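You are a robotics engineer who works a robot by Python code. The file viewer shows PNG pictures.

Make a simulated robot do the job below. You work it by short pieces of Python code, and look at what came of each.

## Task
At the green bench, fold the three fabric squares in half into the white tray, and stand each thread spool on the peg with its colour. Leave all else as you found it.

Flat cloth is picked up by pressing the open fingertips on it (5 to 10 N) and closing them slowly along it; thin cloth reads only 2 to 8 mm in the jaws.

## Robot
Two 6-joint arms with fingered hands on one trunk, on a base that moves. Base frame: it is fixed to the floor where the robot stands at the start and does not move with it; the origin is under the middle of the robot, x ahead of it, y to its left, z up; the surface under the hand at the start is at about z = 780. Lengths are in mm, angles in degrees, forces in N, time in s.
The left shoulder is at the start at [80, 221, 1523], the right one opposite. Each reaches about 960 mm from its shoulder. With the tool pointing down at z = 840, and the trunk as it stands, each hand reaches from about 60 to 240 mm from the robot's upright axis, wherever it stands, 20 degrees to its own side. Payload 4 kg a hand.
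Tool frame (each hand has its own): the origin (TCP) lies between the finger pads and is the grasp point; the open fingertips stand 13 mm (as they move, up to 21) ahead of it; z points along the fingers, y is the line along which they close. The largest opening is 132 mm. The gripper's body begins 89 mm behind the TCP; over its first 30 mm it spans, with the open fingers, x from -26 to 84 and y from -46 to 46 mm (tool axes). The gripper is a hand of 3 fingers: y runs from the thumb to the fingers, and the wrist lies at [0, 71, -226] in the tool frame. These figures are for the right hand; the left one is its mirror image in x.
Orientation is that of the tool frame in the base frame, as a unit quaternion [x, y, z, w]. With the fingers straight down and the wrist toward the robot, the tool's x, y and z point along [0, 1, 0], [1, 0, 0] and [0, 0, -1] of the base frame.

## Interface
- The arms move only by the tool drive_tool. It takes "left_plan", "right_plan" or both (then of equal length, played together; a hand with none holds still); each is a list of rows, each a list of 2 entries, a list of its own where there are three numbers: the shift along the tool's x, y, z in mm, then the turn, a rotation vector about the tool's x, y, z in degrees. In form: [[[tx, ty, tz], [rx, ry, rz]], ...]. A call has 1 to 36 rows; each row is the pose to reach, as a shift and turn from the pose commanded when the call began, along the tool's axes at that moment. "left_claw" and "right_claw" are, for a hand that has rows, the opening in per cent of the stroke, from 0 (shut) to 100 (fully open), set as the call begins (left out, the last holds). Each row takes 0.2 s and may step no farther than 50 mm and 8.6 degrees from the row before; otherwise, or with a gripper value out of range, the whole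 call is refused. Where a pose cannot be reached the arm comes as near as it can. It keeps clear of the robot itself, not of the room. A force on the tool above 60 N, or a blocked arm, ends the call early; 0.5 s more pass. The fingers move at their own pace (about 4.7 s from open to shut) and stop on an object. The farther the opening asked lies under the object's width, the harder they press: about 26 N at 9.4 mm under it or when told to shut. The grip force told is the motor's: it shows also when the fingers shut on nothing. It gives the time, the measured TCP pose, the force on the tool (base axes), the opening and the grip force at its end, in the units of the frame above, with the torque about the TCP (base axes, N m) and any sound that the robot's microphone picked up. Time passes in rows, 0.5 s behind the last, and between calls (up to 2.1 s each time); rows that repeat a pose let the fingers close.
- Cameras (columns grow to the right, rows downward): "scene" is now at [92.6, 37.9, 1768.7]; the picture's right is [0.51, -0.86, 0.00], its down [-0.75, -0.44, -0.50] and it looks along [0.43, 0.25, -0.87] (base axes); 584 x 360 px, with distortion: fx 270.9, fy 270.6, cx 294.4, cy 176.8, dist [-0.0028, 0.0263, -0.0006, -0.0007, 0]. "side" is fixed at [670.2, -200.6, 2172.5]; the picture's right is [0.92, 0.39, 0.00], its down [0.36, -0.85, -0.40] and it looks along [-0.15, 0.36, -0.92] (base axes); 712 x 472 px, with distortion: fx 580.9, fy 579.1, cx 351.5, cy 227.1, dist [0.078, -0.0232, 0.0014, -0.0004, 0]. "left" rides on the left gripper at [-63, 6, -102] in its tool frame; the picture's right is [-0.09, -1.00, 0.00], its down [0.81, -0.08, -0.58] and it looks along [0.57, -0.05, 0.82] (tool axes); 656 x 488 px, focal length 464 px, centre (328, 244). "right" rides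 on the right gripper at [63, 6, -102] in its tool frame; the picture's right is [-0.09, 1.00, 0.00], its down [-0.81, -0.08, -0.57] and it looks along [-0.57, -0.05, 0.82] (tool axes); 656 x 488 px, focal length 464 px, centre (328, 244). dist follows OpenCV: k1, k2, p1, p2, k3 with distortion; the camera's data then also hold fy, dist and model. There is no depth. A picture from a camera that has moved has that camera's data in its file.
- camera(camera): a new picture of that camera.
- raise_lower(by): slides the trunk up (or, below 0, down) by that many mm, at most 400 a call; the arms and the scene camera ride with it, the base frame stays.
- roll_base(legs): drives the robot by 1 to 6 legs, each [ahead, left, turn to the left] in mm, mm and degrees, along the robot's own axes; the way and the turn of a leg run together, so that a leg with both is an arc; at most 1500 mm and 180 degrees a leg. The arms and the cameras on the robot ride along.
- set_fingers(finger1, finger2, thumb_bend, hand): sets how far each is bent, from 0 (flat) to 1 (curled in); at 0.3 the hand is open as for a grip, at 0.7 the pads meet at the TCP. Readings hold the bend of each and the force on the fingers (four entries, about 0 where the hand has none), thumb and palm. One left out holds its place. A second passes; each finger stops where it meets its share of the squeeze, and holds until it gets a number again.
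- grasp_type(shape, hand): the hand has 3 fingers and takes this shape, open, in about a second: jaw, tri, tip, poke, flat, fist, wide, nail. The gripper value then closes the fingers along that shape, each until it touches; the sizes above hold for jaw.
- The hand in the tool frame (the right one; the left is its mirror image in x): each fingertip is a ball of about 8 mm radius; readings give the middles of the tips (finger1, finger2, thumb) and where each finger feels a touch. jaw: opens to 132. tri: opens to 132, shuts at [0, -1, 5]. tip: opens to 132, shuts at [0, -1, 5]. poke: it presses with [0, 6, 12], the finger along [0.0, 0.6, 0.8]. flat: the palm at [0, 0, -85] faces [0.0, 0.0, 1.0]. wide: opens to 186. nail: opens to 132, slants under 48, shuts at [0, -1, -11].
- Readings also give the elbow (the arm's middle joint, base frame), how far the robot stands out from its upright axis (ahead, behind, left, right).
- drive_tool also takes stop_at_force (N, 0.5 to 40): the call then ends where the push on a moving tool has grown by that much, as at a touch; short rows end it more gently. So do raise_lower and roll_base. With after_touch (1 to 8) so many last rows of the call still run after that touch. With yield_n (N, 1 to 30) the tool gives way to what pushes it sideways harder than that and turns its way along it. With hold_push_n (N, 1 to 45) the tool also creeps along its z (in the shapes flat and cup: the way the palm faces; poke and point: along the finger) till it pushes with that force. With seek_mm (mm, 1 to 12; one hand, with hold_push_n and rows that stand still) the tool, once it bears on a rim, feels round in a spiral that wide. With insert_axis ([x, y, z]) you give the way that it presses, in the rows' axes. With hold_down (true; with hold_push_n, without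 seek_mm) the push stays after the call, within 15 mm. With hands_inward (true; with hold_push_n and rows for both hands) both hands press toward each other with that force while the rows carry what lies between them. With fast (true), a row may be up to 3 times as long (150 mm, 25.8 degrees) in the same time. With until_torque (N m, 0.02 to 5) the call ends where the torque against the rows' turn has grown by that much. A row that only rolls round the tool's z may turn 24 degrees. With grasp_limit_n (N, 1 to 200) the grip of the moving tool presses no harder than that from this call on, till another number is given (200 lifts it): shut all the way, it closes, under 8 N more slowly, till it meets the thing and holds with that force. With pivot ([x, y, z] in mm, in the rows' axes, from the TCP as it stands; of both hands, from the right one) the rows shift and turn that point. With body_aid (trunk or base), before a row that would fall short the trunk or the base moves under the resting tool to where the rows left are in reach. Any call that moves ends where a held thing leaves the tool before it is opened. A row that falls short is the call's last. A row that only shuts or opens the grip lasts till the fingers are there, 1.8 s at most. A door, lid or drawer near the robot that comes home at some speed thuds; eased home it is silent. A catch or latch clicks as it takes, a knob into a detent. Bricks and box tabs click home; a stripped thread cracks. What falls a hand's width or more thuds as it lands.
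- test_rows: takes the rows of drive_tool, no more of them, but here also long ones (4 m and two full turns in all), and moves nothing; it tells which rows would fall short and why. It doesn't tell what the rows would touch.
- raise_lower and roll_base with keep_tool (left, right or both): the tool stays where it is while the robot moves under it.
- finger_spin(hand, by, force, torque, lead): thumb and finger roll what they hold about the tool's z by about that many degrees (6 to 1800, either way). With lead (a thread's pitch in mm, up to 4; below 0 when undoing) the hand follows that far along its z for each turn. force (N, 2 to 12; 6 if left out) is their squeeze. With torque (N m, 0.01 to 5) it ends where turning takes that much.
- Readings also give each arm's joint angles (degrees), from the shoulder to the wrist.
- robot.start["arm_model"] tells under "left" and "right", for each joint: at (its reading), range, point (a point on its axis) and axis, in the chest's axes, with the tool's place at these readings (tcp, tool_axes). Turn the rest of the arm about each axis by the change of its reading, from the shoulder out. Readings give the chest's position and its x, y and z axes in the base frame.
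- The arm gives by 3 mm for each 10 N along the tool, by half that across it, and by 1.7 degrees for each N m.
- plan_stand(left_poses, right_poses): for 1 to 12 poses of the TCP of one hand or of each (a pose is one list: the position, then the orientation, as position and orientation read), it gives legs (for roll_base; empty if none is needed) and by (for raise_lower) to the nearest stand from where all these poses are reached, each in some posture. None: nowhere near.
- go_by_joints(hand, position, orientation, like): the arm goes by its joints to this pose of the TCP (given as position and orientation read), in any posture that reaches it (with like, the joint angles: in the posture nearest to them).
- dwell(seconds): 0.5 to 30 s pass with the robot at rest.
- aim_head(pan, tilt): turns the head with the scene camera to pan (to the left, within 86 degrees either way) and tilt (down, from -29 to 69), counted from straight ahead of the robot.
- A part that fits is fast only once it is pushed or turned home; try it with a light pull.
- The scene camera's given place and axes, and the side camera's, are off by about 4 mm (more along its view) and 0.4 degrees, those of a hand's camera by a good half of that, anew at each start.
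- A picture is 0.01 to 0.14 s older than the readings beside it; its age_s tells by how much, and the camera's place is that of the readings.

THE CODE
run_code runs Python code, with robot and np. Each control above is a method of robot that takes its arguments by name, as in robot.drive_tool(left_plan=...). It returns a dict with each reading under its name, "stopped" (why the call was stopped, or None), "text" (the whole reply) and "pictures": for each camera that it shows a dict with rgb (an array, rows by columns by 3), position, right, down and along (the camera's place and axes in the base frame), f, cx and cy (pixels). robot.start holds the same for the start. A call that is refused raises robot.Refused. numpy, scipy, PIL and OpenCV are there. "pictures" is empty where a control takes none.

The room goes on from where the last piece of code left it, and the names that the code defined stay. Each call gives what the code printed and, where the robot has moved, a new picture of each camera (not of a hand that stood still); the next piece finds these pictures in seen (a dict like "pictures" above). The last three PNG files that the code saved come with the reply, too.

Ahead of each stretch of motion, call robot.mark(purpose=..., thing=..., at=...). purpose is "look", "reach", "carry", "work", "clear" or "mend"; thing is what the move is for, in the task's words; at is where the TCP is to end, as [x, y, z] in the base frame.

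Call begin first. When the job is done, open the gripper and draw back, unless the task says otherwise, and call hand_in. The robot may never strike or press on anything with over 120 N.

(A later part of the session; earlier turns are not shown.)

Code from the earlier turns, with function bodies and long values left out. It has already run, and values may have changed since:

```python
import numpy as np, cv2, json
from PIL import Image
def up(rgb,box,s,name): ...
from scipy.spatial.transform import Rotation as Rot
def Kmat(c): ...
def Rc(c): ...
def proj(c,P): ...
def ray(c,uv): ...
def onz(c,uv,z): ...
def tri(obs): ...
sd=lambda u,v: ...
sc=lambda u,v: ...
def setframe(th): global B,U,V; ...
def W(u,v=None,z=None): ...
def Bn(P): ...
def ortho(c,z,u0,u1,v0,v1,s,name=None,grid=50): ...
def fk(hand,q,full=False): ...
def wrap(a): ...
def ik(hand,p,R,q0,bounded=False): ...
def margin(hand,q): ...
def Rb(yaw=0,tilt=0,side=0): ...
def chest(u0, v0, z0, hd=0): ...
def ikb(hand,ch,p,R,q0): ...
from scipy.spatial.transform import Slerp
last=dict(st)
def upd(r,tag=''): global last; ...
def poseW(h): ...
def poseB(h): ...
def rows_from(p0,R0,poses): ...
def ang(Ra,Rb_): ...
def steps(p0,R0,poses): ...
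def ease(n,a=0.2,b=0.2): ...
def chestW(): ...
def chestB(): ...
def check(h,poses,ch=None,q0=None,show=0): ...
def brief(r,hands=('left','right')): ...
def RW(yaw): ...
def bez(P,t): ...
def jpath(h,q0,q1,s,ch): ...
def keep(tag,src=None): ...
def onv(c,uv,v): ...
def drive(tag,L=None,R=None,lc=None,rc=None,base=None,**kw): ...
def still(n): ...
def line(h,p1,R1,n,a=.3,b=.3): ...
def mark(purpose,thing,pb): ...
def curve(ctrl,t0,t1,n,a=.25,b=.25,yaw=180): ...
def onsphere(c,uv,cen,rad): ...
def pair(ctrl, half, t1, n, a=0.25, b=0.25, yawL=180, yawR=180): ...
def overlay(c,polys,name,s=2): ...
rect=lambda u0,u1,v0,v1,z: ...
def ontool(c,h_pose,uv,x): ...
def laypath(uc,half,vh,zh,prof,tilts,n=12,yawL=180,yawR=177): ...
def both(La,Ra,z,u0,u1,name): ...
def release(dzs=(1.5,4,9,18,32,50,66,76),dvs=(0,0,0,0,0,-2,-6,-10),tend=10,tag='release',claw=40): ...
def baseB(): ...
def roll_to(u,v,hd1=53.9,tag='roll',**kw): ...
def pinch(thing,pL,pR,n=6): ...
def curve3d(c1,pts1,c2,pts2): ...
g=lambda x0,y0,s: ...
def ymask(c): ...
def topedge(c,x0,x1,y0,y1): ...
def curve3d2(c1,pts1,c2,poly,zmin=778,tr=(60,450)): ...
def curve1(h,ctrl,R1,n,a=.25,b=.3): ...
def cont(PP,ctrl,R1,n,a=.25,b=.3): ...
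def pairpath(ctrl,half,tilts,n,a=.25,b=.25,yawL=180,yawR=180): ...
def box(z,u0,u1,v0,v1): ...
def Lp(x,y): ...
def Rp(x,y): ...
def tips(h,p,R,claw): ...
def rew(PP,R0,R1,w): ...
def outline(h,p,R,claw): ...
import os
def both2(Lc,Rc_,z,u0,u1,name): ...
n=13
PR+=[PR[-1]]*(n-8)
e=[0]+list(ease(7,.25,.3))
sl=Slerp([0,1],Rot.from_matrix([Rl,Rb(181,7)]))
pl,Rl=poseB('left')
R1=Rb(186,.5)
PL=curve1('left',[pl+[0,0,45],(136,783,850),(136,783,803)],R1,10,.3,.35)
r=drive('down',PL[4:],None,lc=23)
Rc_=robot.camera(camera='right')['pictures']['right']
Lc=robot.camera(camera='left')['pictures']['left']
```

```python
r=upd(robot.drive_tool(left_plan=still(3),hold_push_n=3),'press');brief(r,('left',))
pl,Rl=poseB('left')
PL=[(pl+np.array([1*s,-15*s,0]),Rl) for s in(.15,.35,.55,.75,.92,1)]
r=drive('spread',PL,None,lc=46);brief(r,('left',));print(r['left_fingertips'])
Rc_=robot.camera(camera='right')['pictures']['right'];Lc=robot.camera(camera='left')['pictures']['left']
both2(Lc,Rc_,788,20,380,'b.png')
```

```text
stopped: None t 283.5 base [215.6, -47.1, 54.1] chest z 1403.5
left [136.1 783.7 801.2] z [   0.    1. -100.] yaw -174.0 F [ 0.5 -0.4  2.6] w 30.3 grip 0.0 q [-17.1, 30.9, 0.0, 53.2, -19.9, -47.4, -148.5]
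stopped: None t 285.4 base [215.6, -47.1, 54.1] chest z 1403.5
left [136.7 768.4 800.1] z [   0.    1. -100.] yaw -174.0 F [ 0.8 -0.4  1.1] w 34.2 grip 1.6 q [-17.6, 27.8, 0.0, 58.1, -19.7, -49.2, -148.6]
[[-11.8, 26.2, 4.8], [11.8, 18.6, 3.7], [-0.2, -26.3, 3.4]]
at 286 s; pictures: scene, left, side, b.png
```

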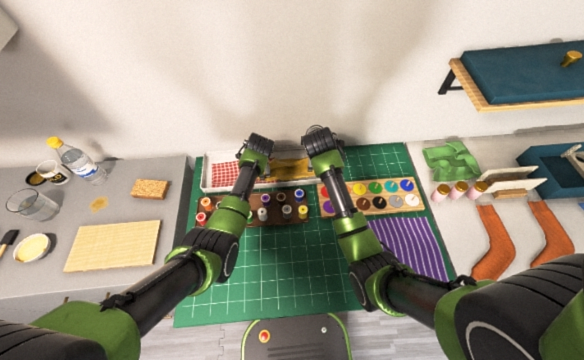

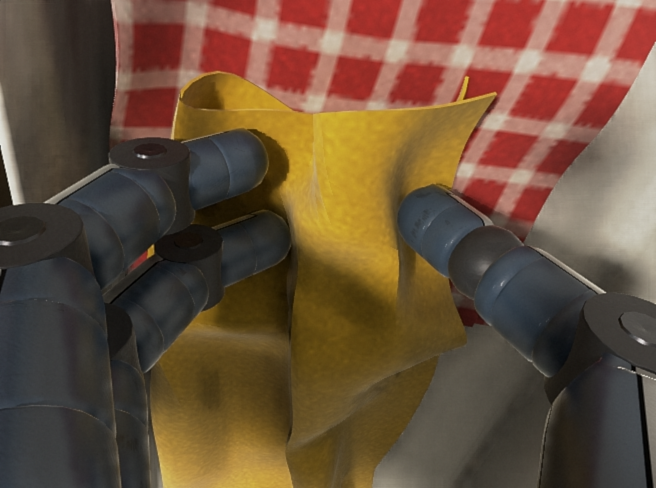

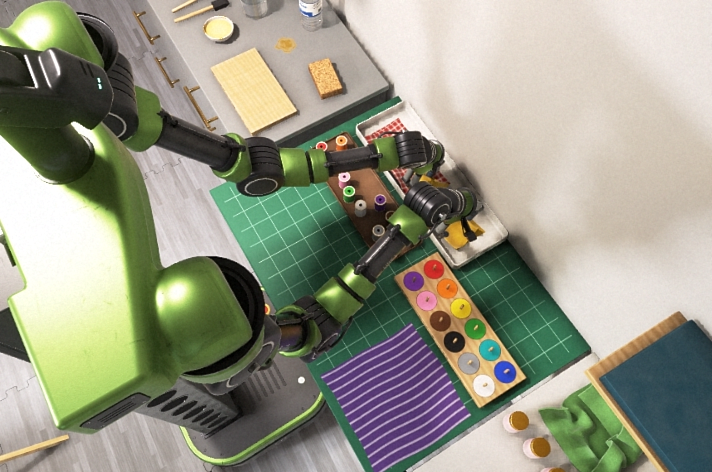

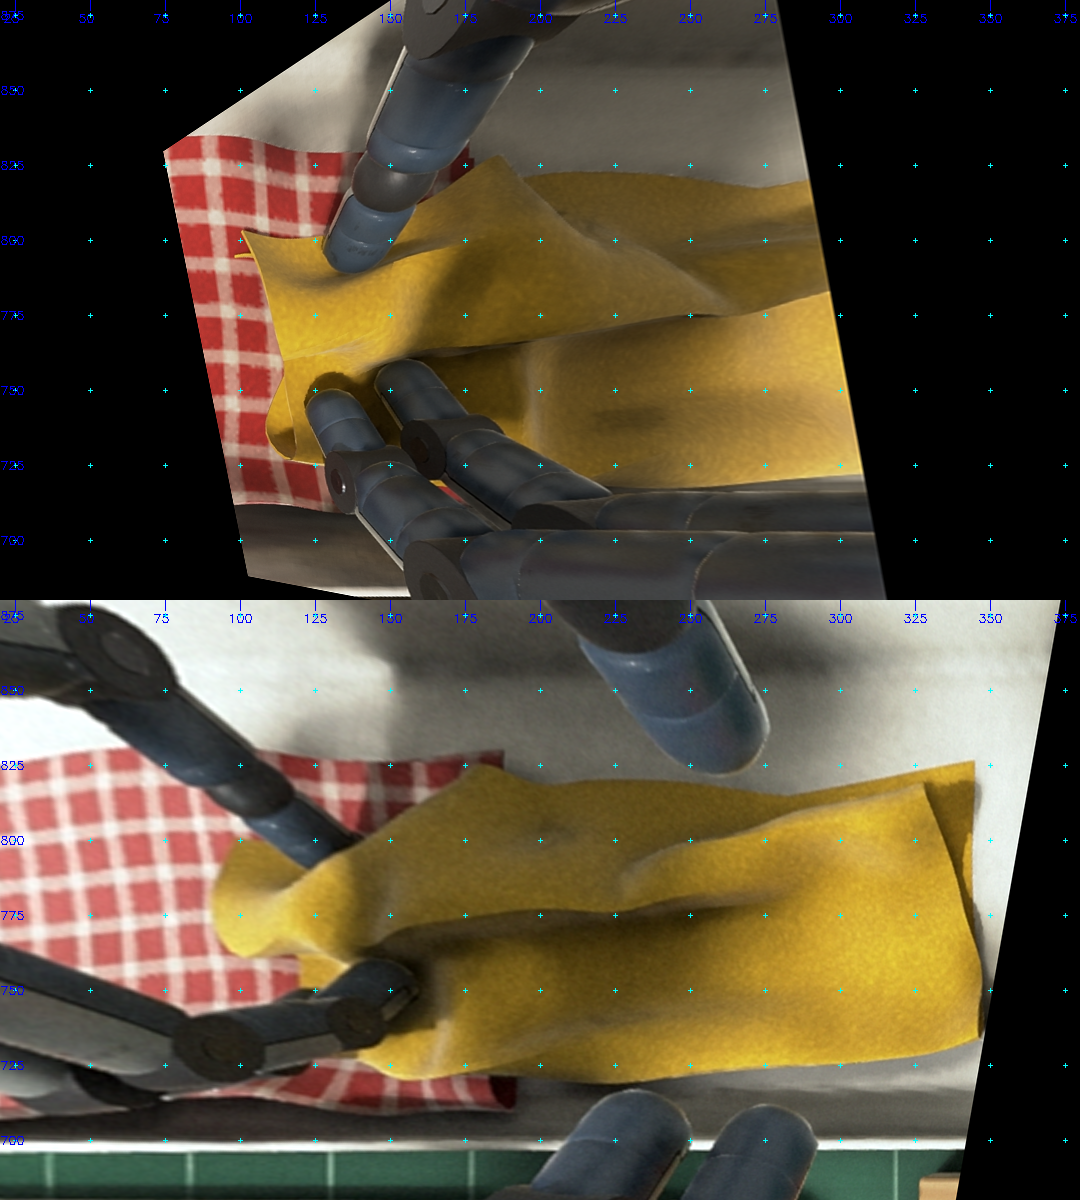

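```python
pl,Rl=poseB('left')
PL=[(pl+np.array([0,dv,dz]),Rl) for dv,dz in((.5,.6),(1,1.3),(2,2),(3,2.8),(4,3.6),(5,5),(6,9))]
PL=cont(PL,[pl+[0,6,70],(130,755,895),(125,735,902)],Rb(184,10),7,.3,.3)
mark('clear','yellow fabric square',PL[-1][0])
r=drive('up',PL,None);brief(r,('left',))
Rc_=robot.camera(camera='right')['pictures']['right'];Lc=robot.camera(camera='left')['pictures']['left']
both2(Lc,Rc_,788,20,380,'b.png')
```

```text
stopped: None t 288.9 base [215.6, -47.1, 54.1] chest z 1403.5
left [125.1 734.7 901.8] z [ -0.  18. -98.] yaw -176.1 F [-0.4 -0.1 -0.6] w 60.0 grip 0.1 q [-18.6, 15.5, 0.0, 91.0, -19.1, -59.7, -155.1]
at 289 s; pictures: scene, left, side, b.png
```

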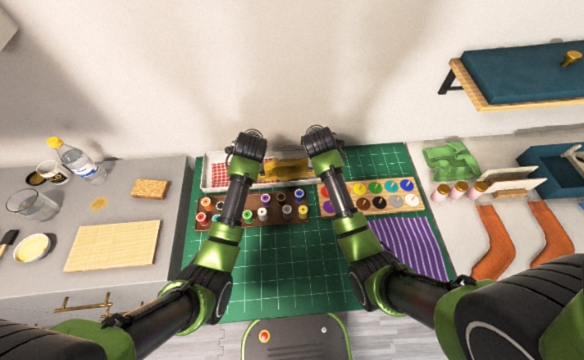

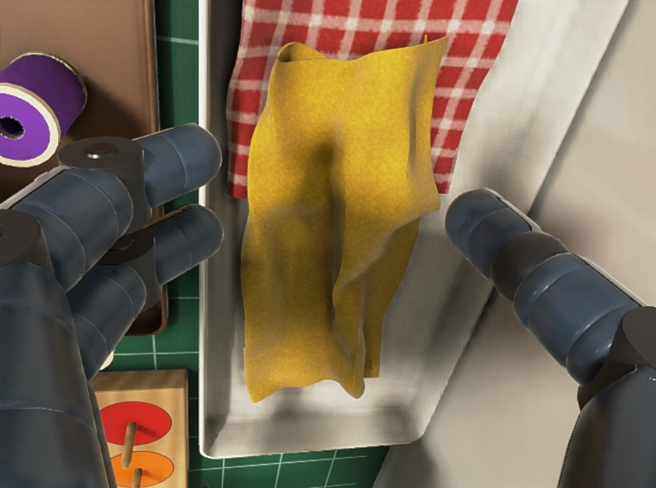

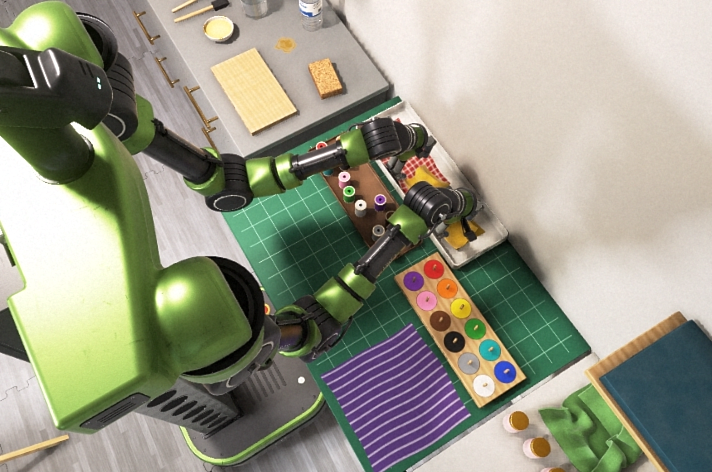

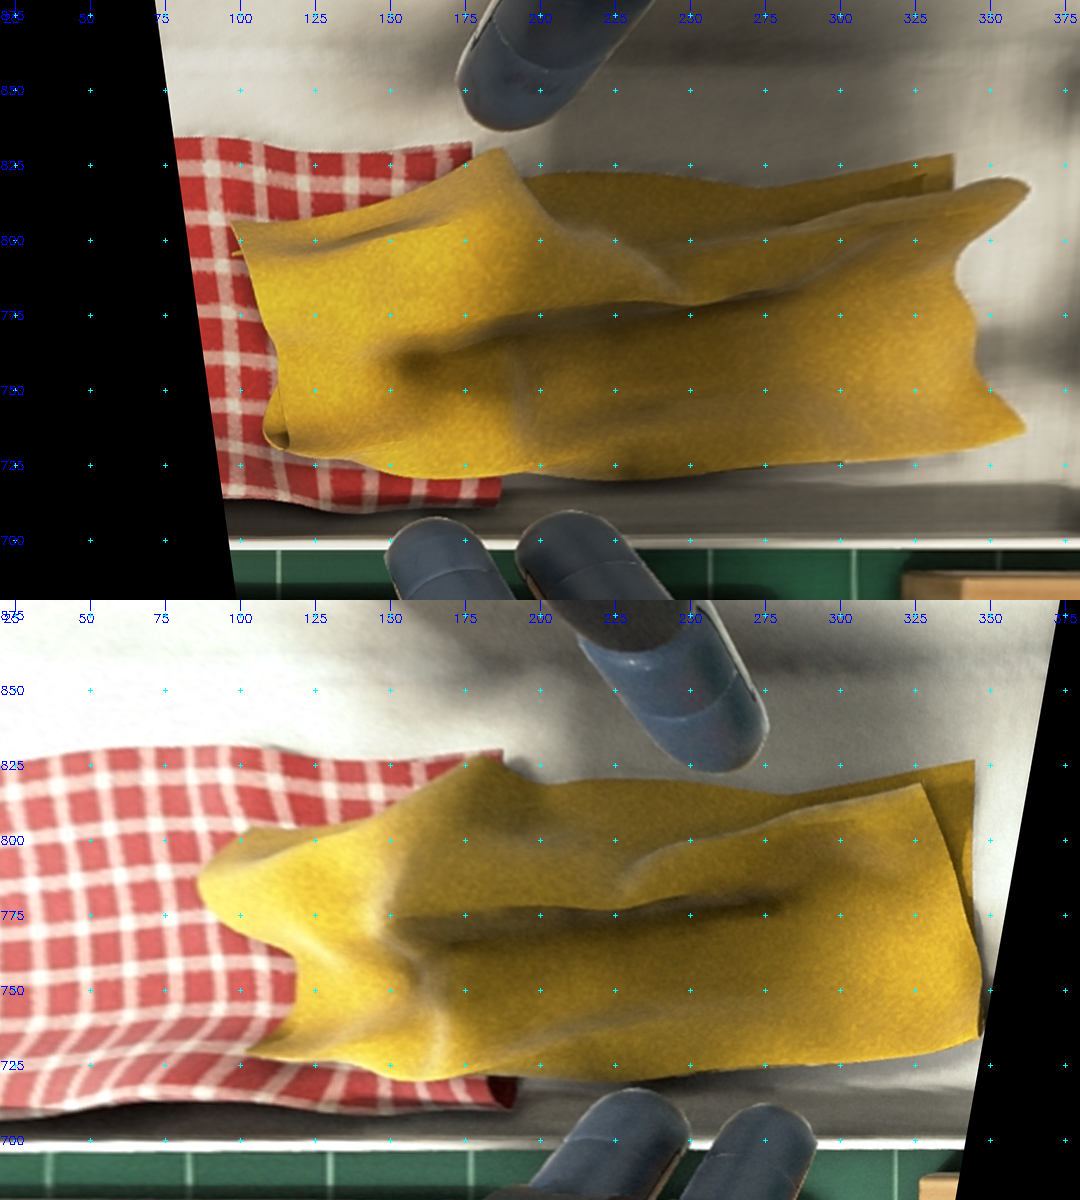

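```python
pl,Rl=poseB('left');pr,Rr=poseB('right')
RL=Rb(186,.5);RR=Rb(180,.5)
PL=curve1('left',[(133,775,890),(136,785,850),(137,771,803)],RL,10,.25,.4)
PR=curve1('right',[(275,770,890),(260,785,850),(260,776,802)],RR,10,.25,.4)
print(check('left',PL)[:2],check('right',PR)[:2],[round(np.linalg.norm((a+A@[0,71,-226])-(b+B@[0,71,-226]))) for (a,A),(b,B) in zip(PL,PR)])
```

```text
(np.float64(16.7), np.float64(0.0)) (np.float64(15.4), np.float64(0.0)) [172, 161, 148, 136, 127, 121, 117, 116, 116, 116]
at 289 s; pictures: none, as the robot has not moved
```

```python
mark('mend','yellow fabric square',PR[-1][0])
r=drive('down',PL,PR,15,19);brief(r)
if not r['stopped']:
    r=upd(robot.drive_tool(left_plan=still(3),right_plan=still(3),hold_push_n=2.5),'press');brief(r);print(r['left_fingertips'],r['right_fingertips'])
Rc_=robot.camera(camera='right')['pictures']['right'];Lc=robot.camera(camera='left')['pictures']['left']
both2(Lc,Rc_,788,20,380,'b.png')
```

```text
stopped: None t 291.4 base [215.6, -47.1, 54.1] chest z 1403.5
left [137.  770.9 803.3] z [  -0.    1. -100.] yaw -173.7 F [ 0.7 -0.2  0.3] w 19.2 grip 0.1 q [-17.7, 28.3, 0.0, 57.9, -20.2, -49.8, -148.3]
right [259.6 776.3 802. ] z [  -0.    1. -100.] yaw 180.0 F [ 0.3  0.1 -0.1] w 24.6 grip 0.1 q [-16.8, 28.6, 0.0, 57.1, -15.0, -47.1, -156.4]
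stopped: None t 292.3 base [215.6, -47.1, 54.1] chest z 1403.5
left [136.9 771.2 801.3] z [  -1.    1. -100.] yaw -173.7 F [ 0.3 -0.2  1.6] w 19.2 grip 0.2 q [-17.7, 28.4, 0.0, 57.2, -20.3, -49.3, -148.1]
right [259.8 776.5 799.6] z [  -0.    1. -100.] yaw 180.0 F [ 0.4 -0.3  1.3] w 24.6 grip 0.1 q [-16.8, 28.7, 0.0, 56.5, -15.1, -46.6, -156.3]
[[-12.4, 17.5, 4.8], [11.6, 17.2, 5.2], [0.1, -18.8, 3.5]] [[12.0, 20.2, 4.6], [-12.0, 20.0, 5.6], [-0.2, -20.7, 4.4]]
at 292 s; pictures: scene, right, left, side, b.png
```

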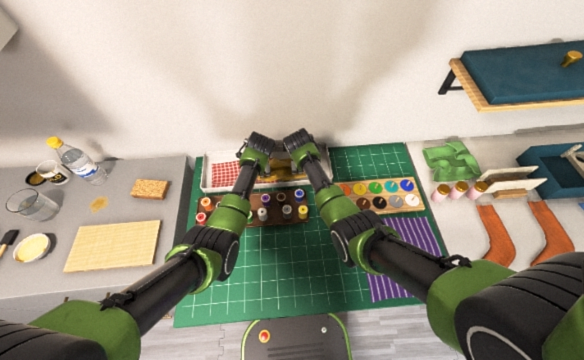

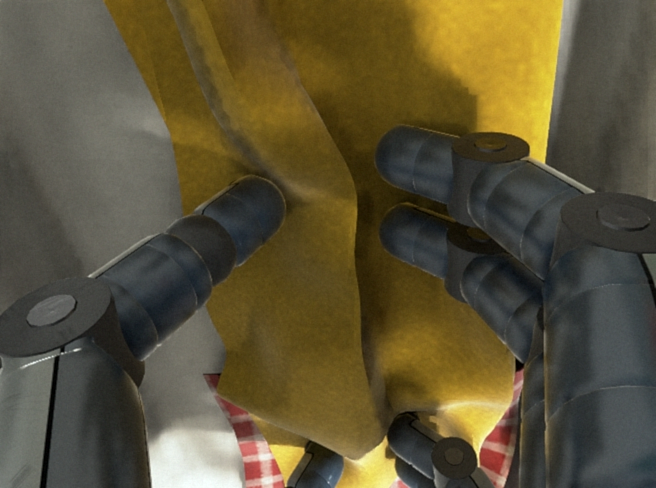

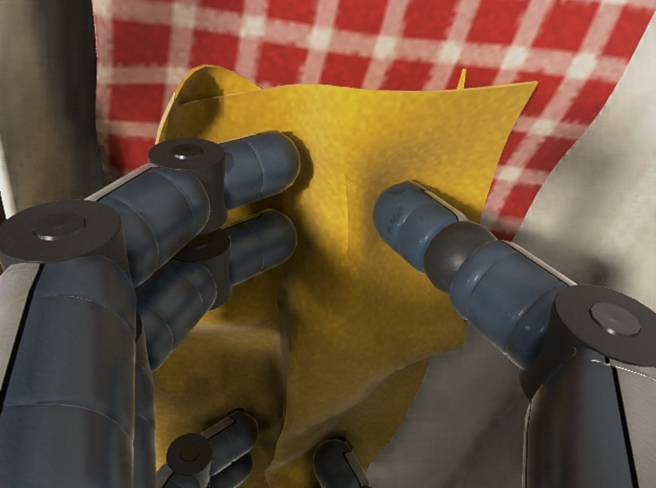

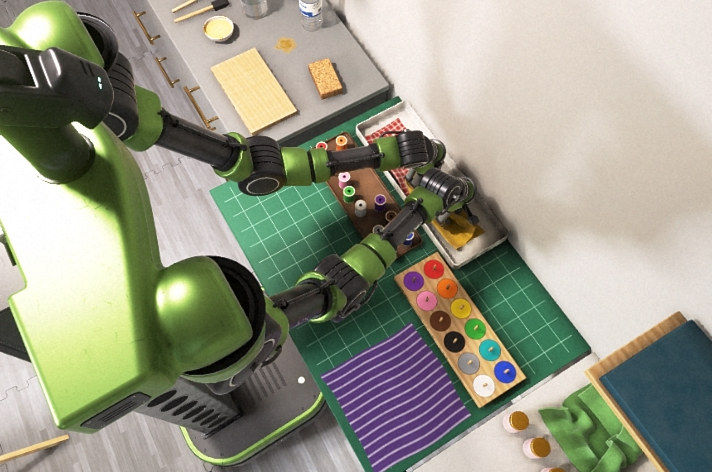

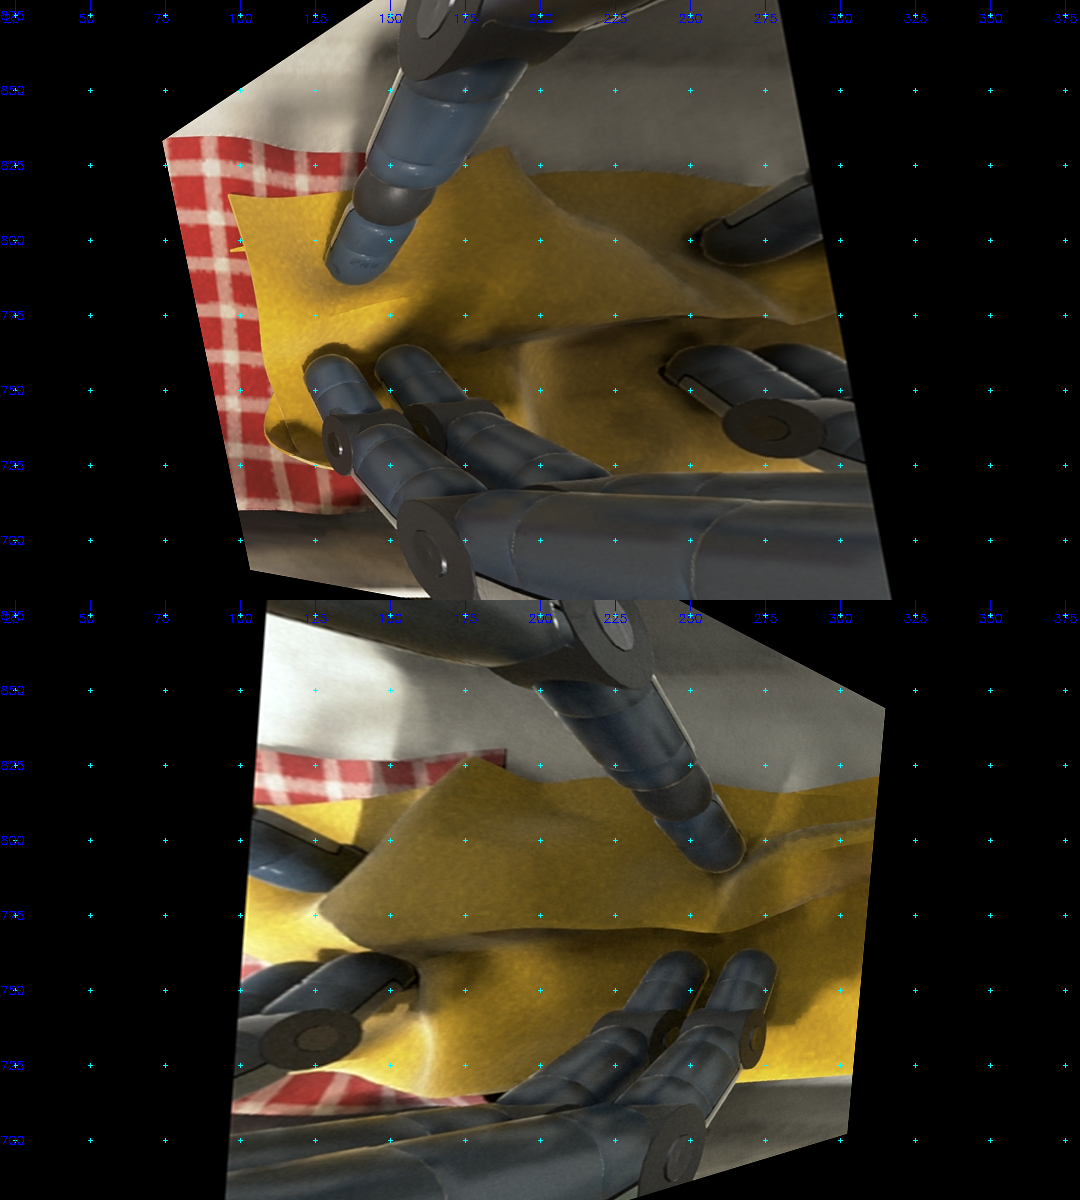

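```python
pl,Rl=poseB('left');pr,Rr=poseB('right')
dz=[0,.1,.2,.3,.4,.5,.7,.9,1.2,1.6]
PL=[(pl+[0,-1*min(1,i/6),z],Rl) for i,z in enumerate(dz)];PR=[(pr+[0,-6*min(1,i/6),z],Rr) for i,z in enumerate(dz)]
r=drive('spread',PL,PR,46,48);brief(r);print(r['left_fingertips'],r['right_fingertips'])
Rc_=robot.camera(camera='right')['pictures']['right'];Lc=robot.camera(camera='left')['pictures']['left']
both2(Lc,Rc_,788,20,380,'b.png')
```

```text
stopped: None t 294.9 base [215.6, -47.1, 54.1] chest z 1403.4
left [136.9 770.  801.7] z [  -0.    1. -100.] yaw -173.7 F [ 0.7 -0.3  0.7] w 60.6 grip 0.0 q [-17.7, 28.2, 0.0, 57.7, -20.3, -49.6, -148.2]
right [259.9 769.9 800.1] z [  -0.    1. -100.] yaw 180.0 F [ 0.3  0.4 -0.1] w 63.6 grip 0.2 q [-17.0, 27.4, 0.0, 58.6, -15.0, -47.6, -156.4]
[[-12.6, 37.8, 5.7], [12.8, 39.1, 5.2], [0.3, -39.9, 3.5]] [[12.3, 41.7, 5.0], [-12.1, 40.2, 4.7], [0.4, -39.7, 4.2]]
at 295 s; pictures: scene, right, left, side, b.png
```

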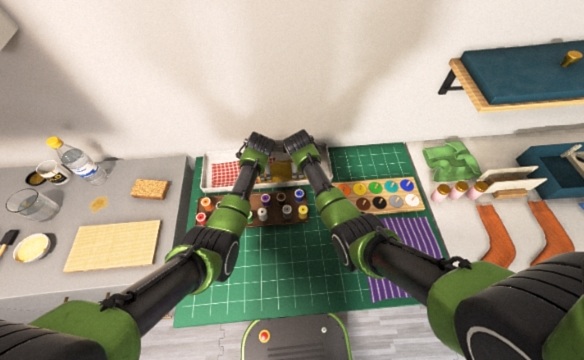

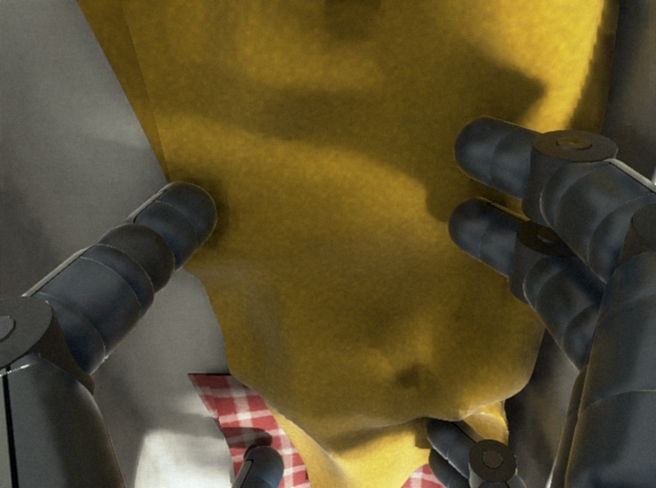

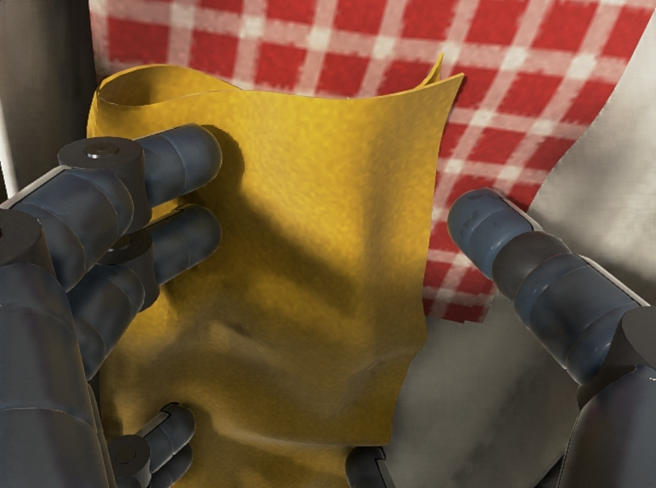

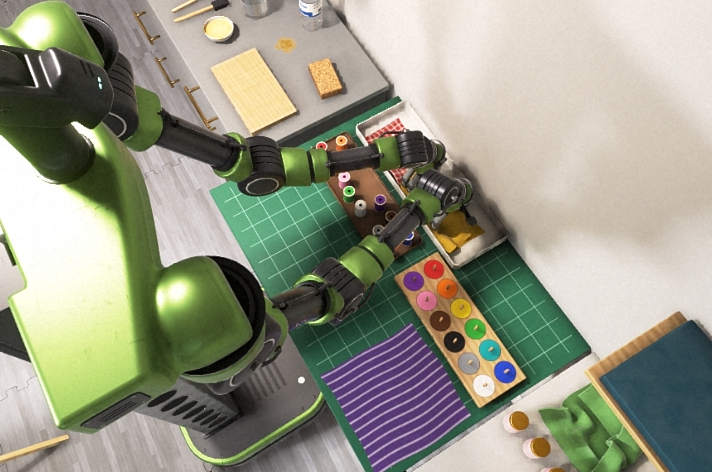

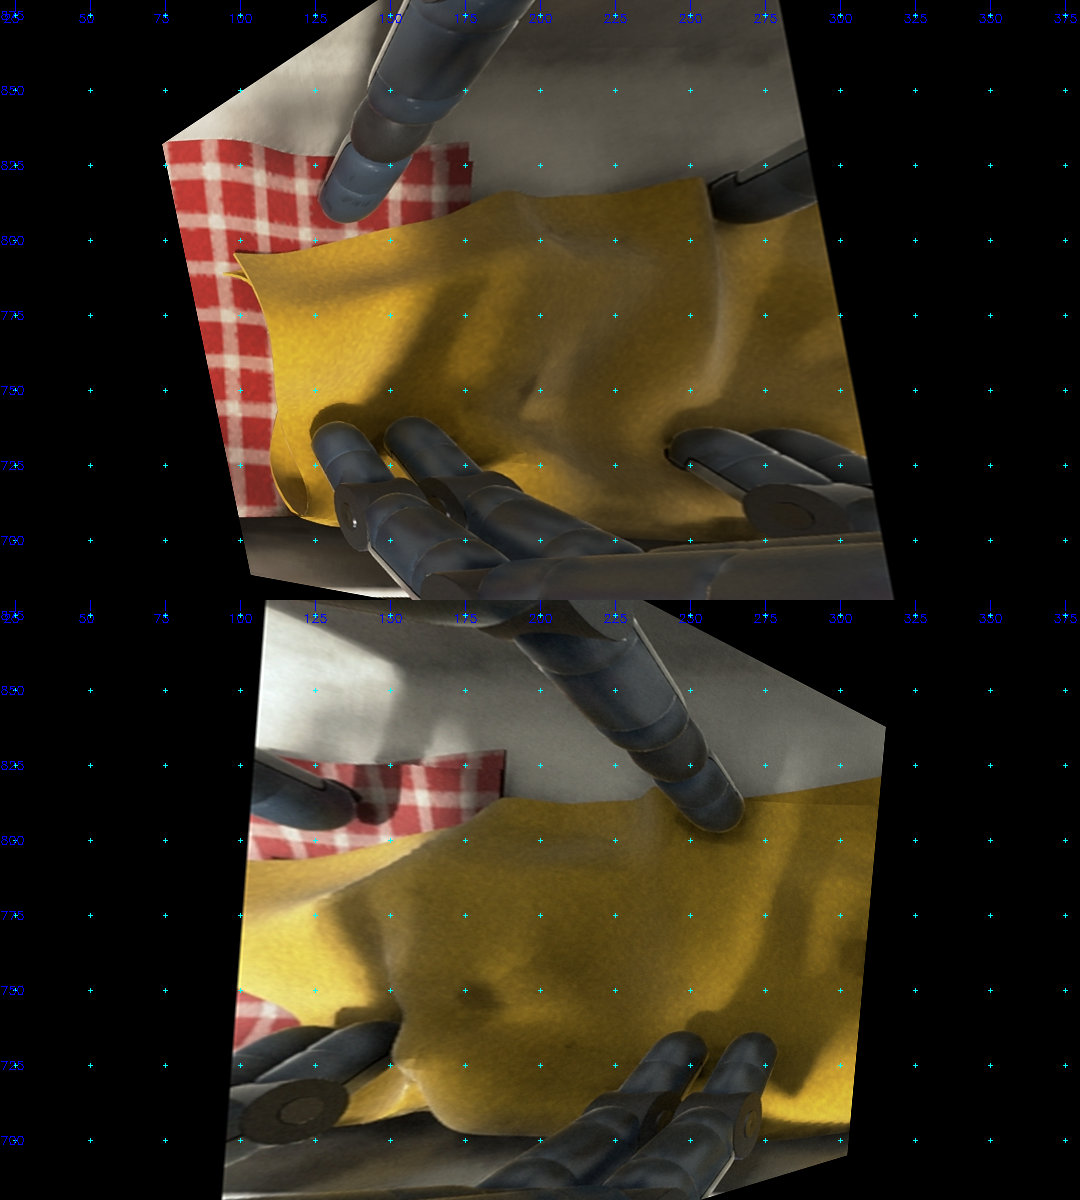

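```python
pl,Rl=poseB('left');pr,Rr=poseB('right')
PL=curve1('left',[pl+[0,0,70],(118,750,900),(108,728,908)],Rb(182,8),8,.25,.3)
PR=curve1('right',[pr+[0,0,70],(285,750,900),(298,728,908)],Rb(178,8),8,.25,.3)
print(check('left',PL)[:2],check('right',PR)[:2])
mark('clear','yellow fabric square',PR[-1][0])
r=drive('up',PL,PR,42,42);brief(r)
Rc_=robot.camera(camera='right')['pictures']['right'];Lc=robot.camera(camera='left')['pictures']['left']
both2(Lc,Rc_,788,20,380,'b.png')
```

```text
(np.float64(11.1), np.float64(0.0)) (np.float64(11.3), np.float64(0.0))
stopped: None t 297.2 base [215.6, -47.1, 54.1] chest z 1403.5
left [107.7 727.8 908.7] z [  1.  14. -99.] yaw -178.1 F [ 0.4  0.  -0.2] w 55.5 grip 0.0 q [-16.1, 15.0, 0.0, 93.5, -14.3, -62.3, -160.8]
right [297.5 728.  909. ] z [  0.  14. -99.] yaw 178.1 F [-0.   0.4 -0.7] w 55.2 grip 0.1 q [-15.5, 14.6, 0.0, 94.0, -14.6, -62.5, -161.0]
at 297 s; pictures: scene, right, left, side, b.png
```

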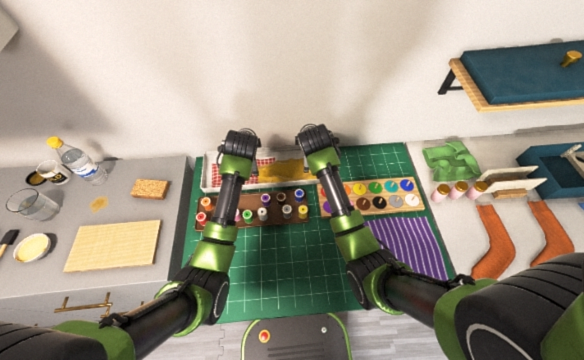

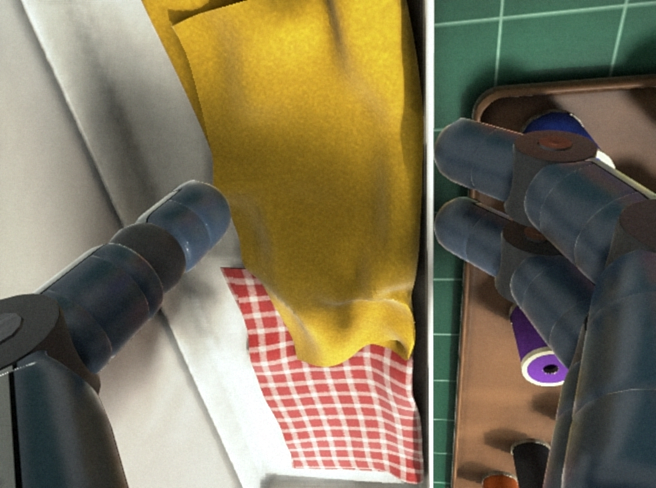

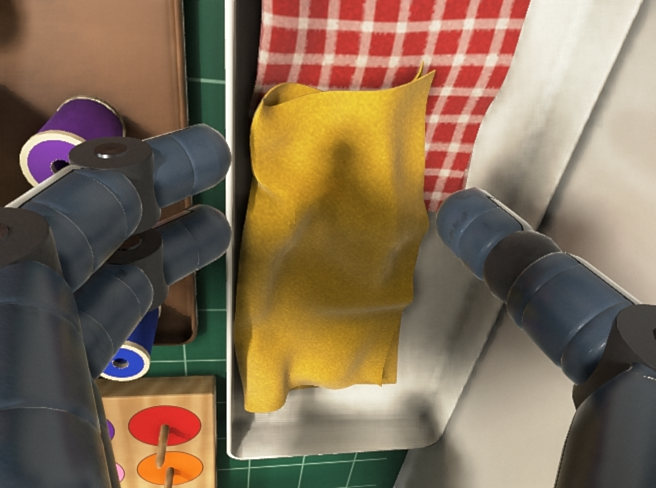

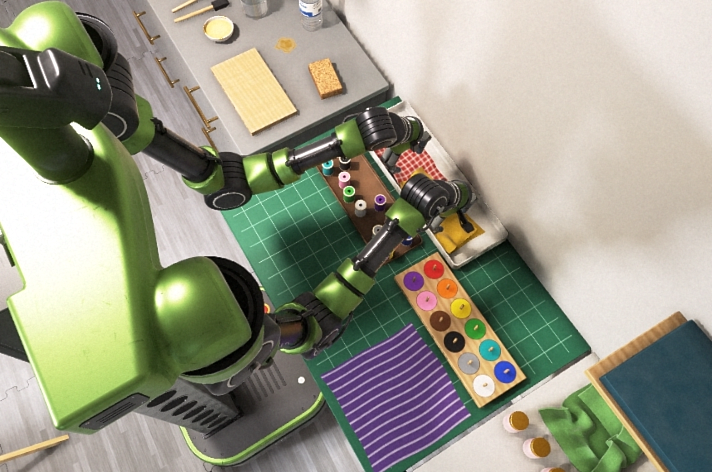

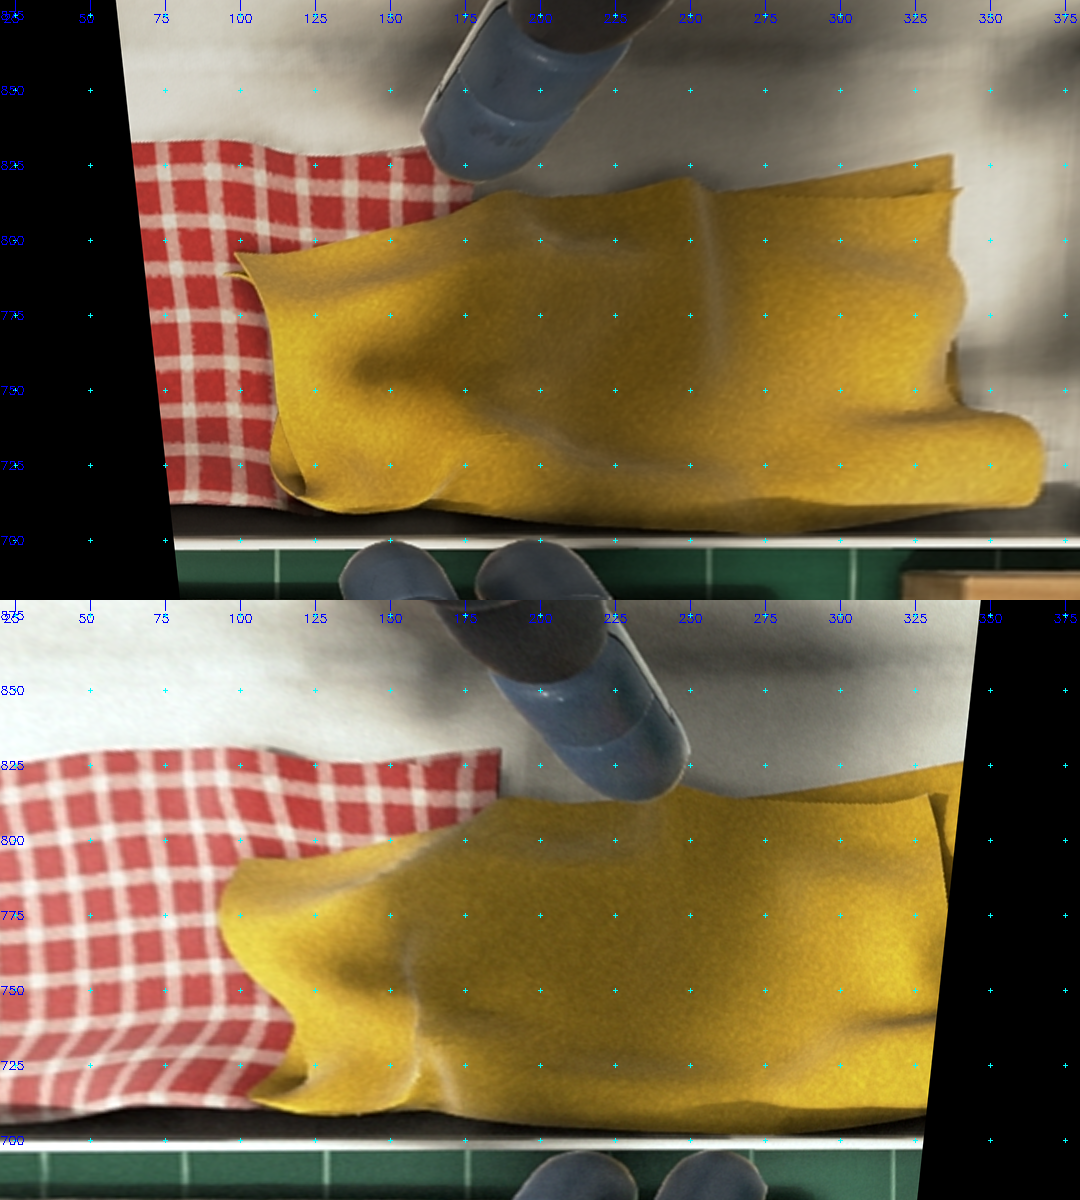

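```python
keep('70');S=seen['side'];S2=dict(S);S2['position']=S['position']+W([6,0,0])
raw=ortho(S2,782,400,740,250,580,3,'a.png',grid=25)
hsv=cv2.cvtColor(raw,cv2.COLOR_RGB2HSV)
m=((hsv[...,0]>120)&(hsv[...,0]<160)&(hsv[...,1]>25)).astype(np.uint8);m=cv2.morphologyEx(m,cv2.MORPH_CLOSE,np.ones((9,9)))
cs,_=cv2.findContours(m,cv2.RETR_EXTERNAL,cv2.CHAIN_APPROX_NONE);c=max(cs,key=cv2.contourArea)
print([(round(400+x/3,1),round(580-y/3,1)) for x,y in cv2.approxPolyDP(c,12,True)[:,0]],cv2.contourArea(c)/9)
C=seen['scene'];up(C['rgb'],(300,190,584,360),4,'b.png')
```

```text
[(np.float64(443.3), np.float64(532.7)), (np.float64(447.0), np.float64(474.0)), (np.float64(439.7), np.float64(285.7)), (np.float64(513.7), np.float64(291.3)), (np.float64(625.0), np.float64(289.7)), (np.float64(677.0), np.float64(282.7)), (np.float64(687.7), np.float64(300.0)), (np.float64(694.3), np.float64(404.7)), (np.float64(686.7), np.float64(531.0)), (np.float64(569.3), np.float64(541.3))] 61129.22222222222
at 297 s; pictures: a.png, b.png
```

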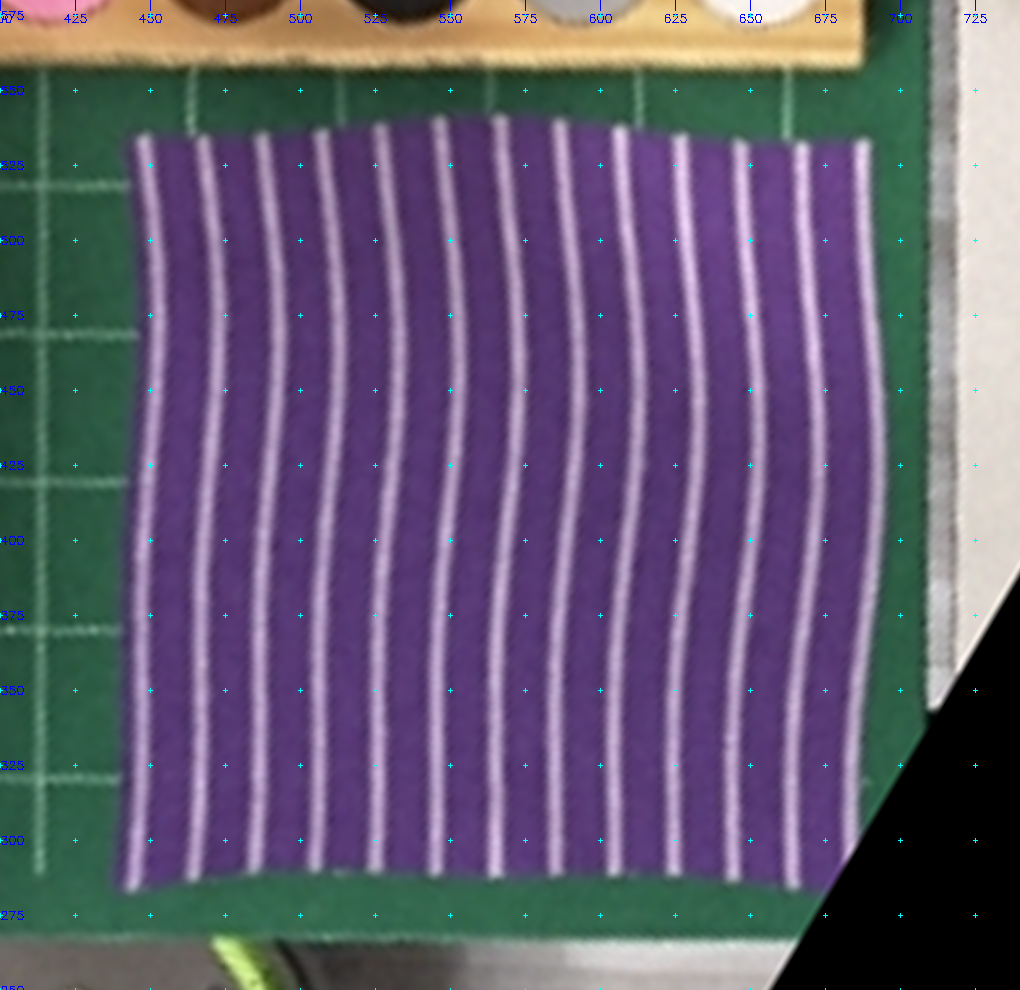

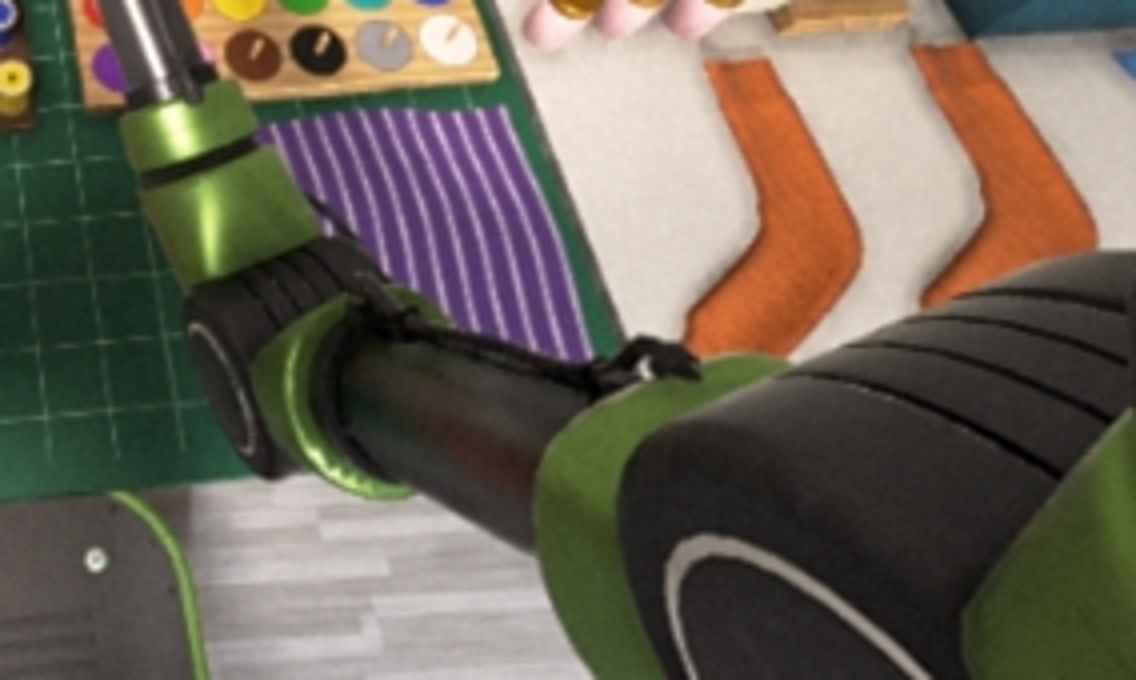

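```python
b=baseB()[0]
PL=curve1('left',[(b[0]-94.5,600,915),(b[0]-94.5,520,905),(b[0]-94.5,b[1]+396,872)],Rb(180.5,-.5),10,.25,.3)
PR=curve1('right',[(b[0]+94.5,600,915),(b[0]+94.5,520,905),(b[0]+94.5,b[1]+396,872)],Rb(179.5,-.5),10,.25,.3)
cl=check('left',PL+[((b[0]-94.5,b[1]+395,794),Rb(180,-.6))]);cr=check('right',PR+[((b[0]+94.5,b[1]+395,794),Rb(180,-.6))]);print(cl[:2],cr[:2],cl[2][-1])
if min(cl[0],cr[0])>2 and max(cl[1],cr[1])<1:
    mark('reach','purple striped fabric square',(663,400,872))
    r=drive('back',PL,PR,40,42);brief(r)
    x,y,hd=last['robot x, y, heading']
    def rel(u,v,u0,v0): 
        d=Rot.from_euler('z',-hd,degrees=True).apply(W(u,v,0)-W(u0,v0,0));return [round(float(d[0]),1),round(float(d[1]),1),0]
    legs=[rel(320,4,b[0],b[1]),rel(568.5,4,320,4)];legs[1][2]=round(53.9-hd,2);print(legs)
    r=upd(robot.roll_base(legs=legs),'roll');brief(r);print(baseB())
```

```text
(np.float64(10.8), np.float64(0.0)) (np.float64(11.3), np.float64(0.0)) [ -27.2  -16.3    0.   110.5  -19.4  -59.4 -148.3]
stopped: None t 299.9 base [215.6, -47.1, 54.1] chest z 1403.5
left [106.9 484.6 871.6] z [  -1.   -1. -100.] yaw -179.6 F [ 0.5 -0.2  0.1] w 53.4 grip 0.1 q [-27.9, -15.2, 0.0, 122.7, -18.4, -72.6, -152.2]
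right [296.3 484.6 871.8] z [  -0.   -1. -100.] yaw 179.5 F [-0.   0.2  0.1] w 55.2 grip 0.0 q [-27.3, -15.7, 0.0, 123.2, -18.2, -72.2, -151.8]
[[-85.4, -117.7, 0], [-0.9, -248.5, -0.2]]
stopped: None t 303.2 base [463.0, -329.2, 54.1] chest z 1403.5
left [476.9 399.3 872.2] z [  -1.   -1. -100.] yaw -179.9 F [-0.  -0.5 -0.4] w 53.4 grip 0.1 q [-27.9, -15.1, 0.0, 122.7, -18.4, -72.6, -152.2]
right [666.1 398.6 871.8] z [  -0.   -1. -100.] yaw 179.3 F [-0.2 -0.1 -0.3] w 55.2 grip 0.0 q [-27.2, -15.7, 0.0, 123.2, -18.2, -72.2, -151.9]
(array([568.1,   6.8,   0. ]), 54.1)
at 303 s; pictures: scene, right, left, side
```

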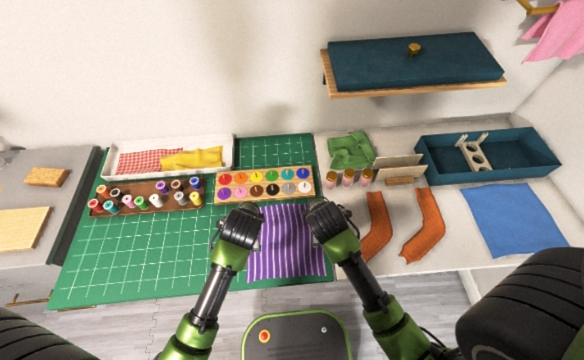

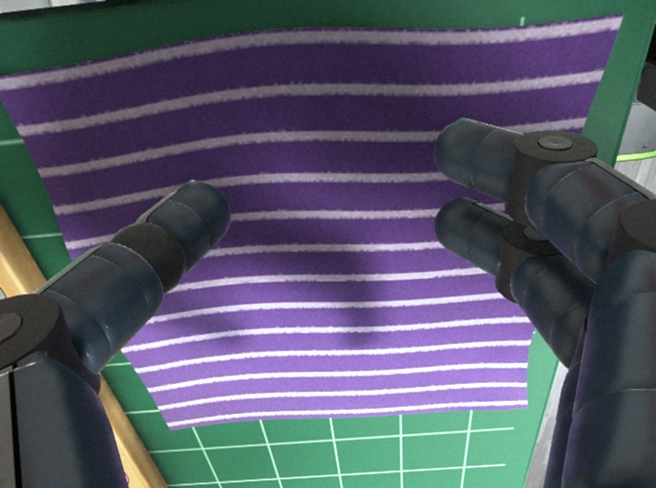

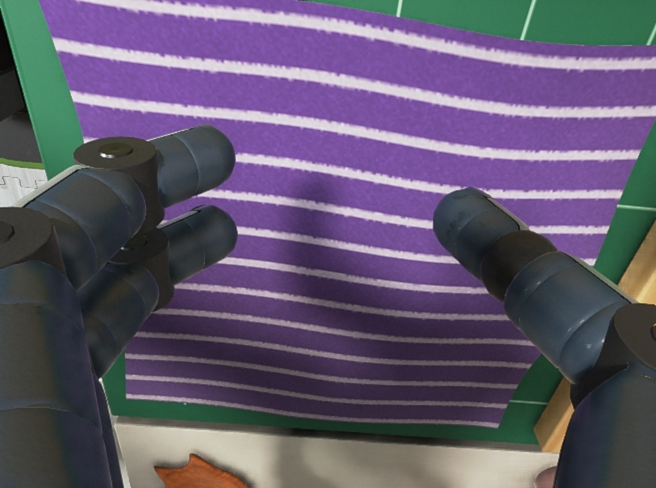

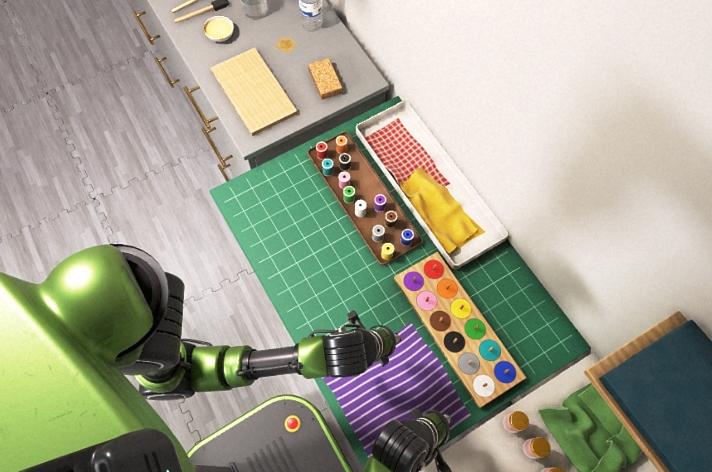

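```python
keep('71');L=seen['left'];R=seen['right'];S=seen['side'];S2=dict(S);S2['position']=S['position']+W([6,0,0])
ims=[]
for c in(L,R):
    ortho(c,782,420,720,260,560,2,'/tmp/t.png',grid=25);ims.append(np.array(Image.open('/tmp/t.png')))
os.remove('/tmp/t.png');Image.fromarray(np.hstack(ims)).save('a.png')
ortho(S2,787,-110,400,680,880,2.4,'b.png',grid=50)
```

```text
at 303 s; pictures: a.png, b.png
```

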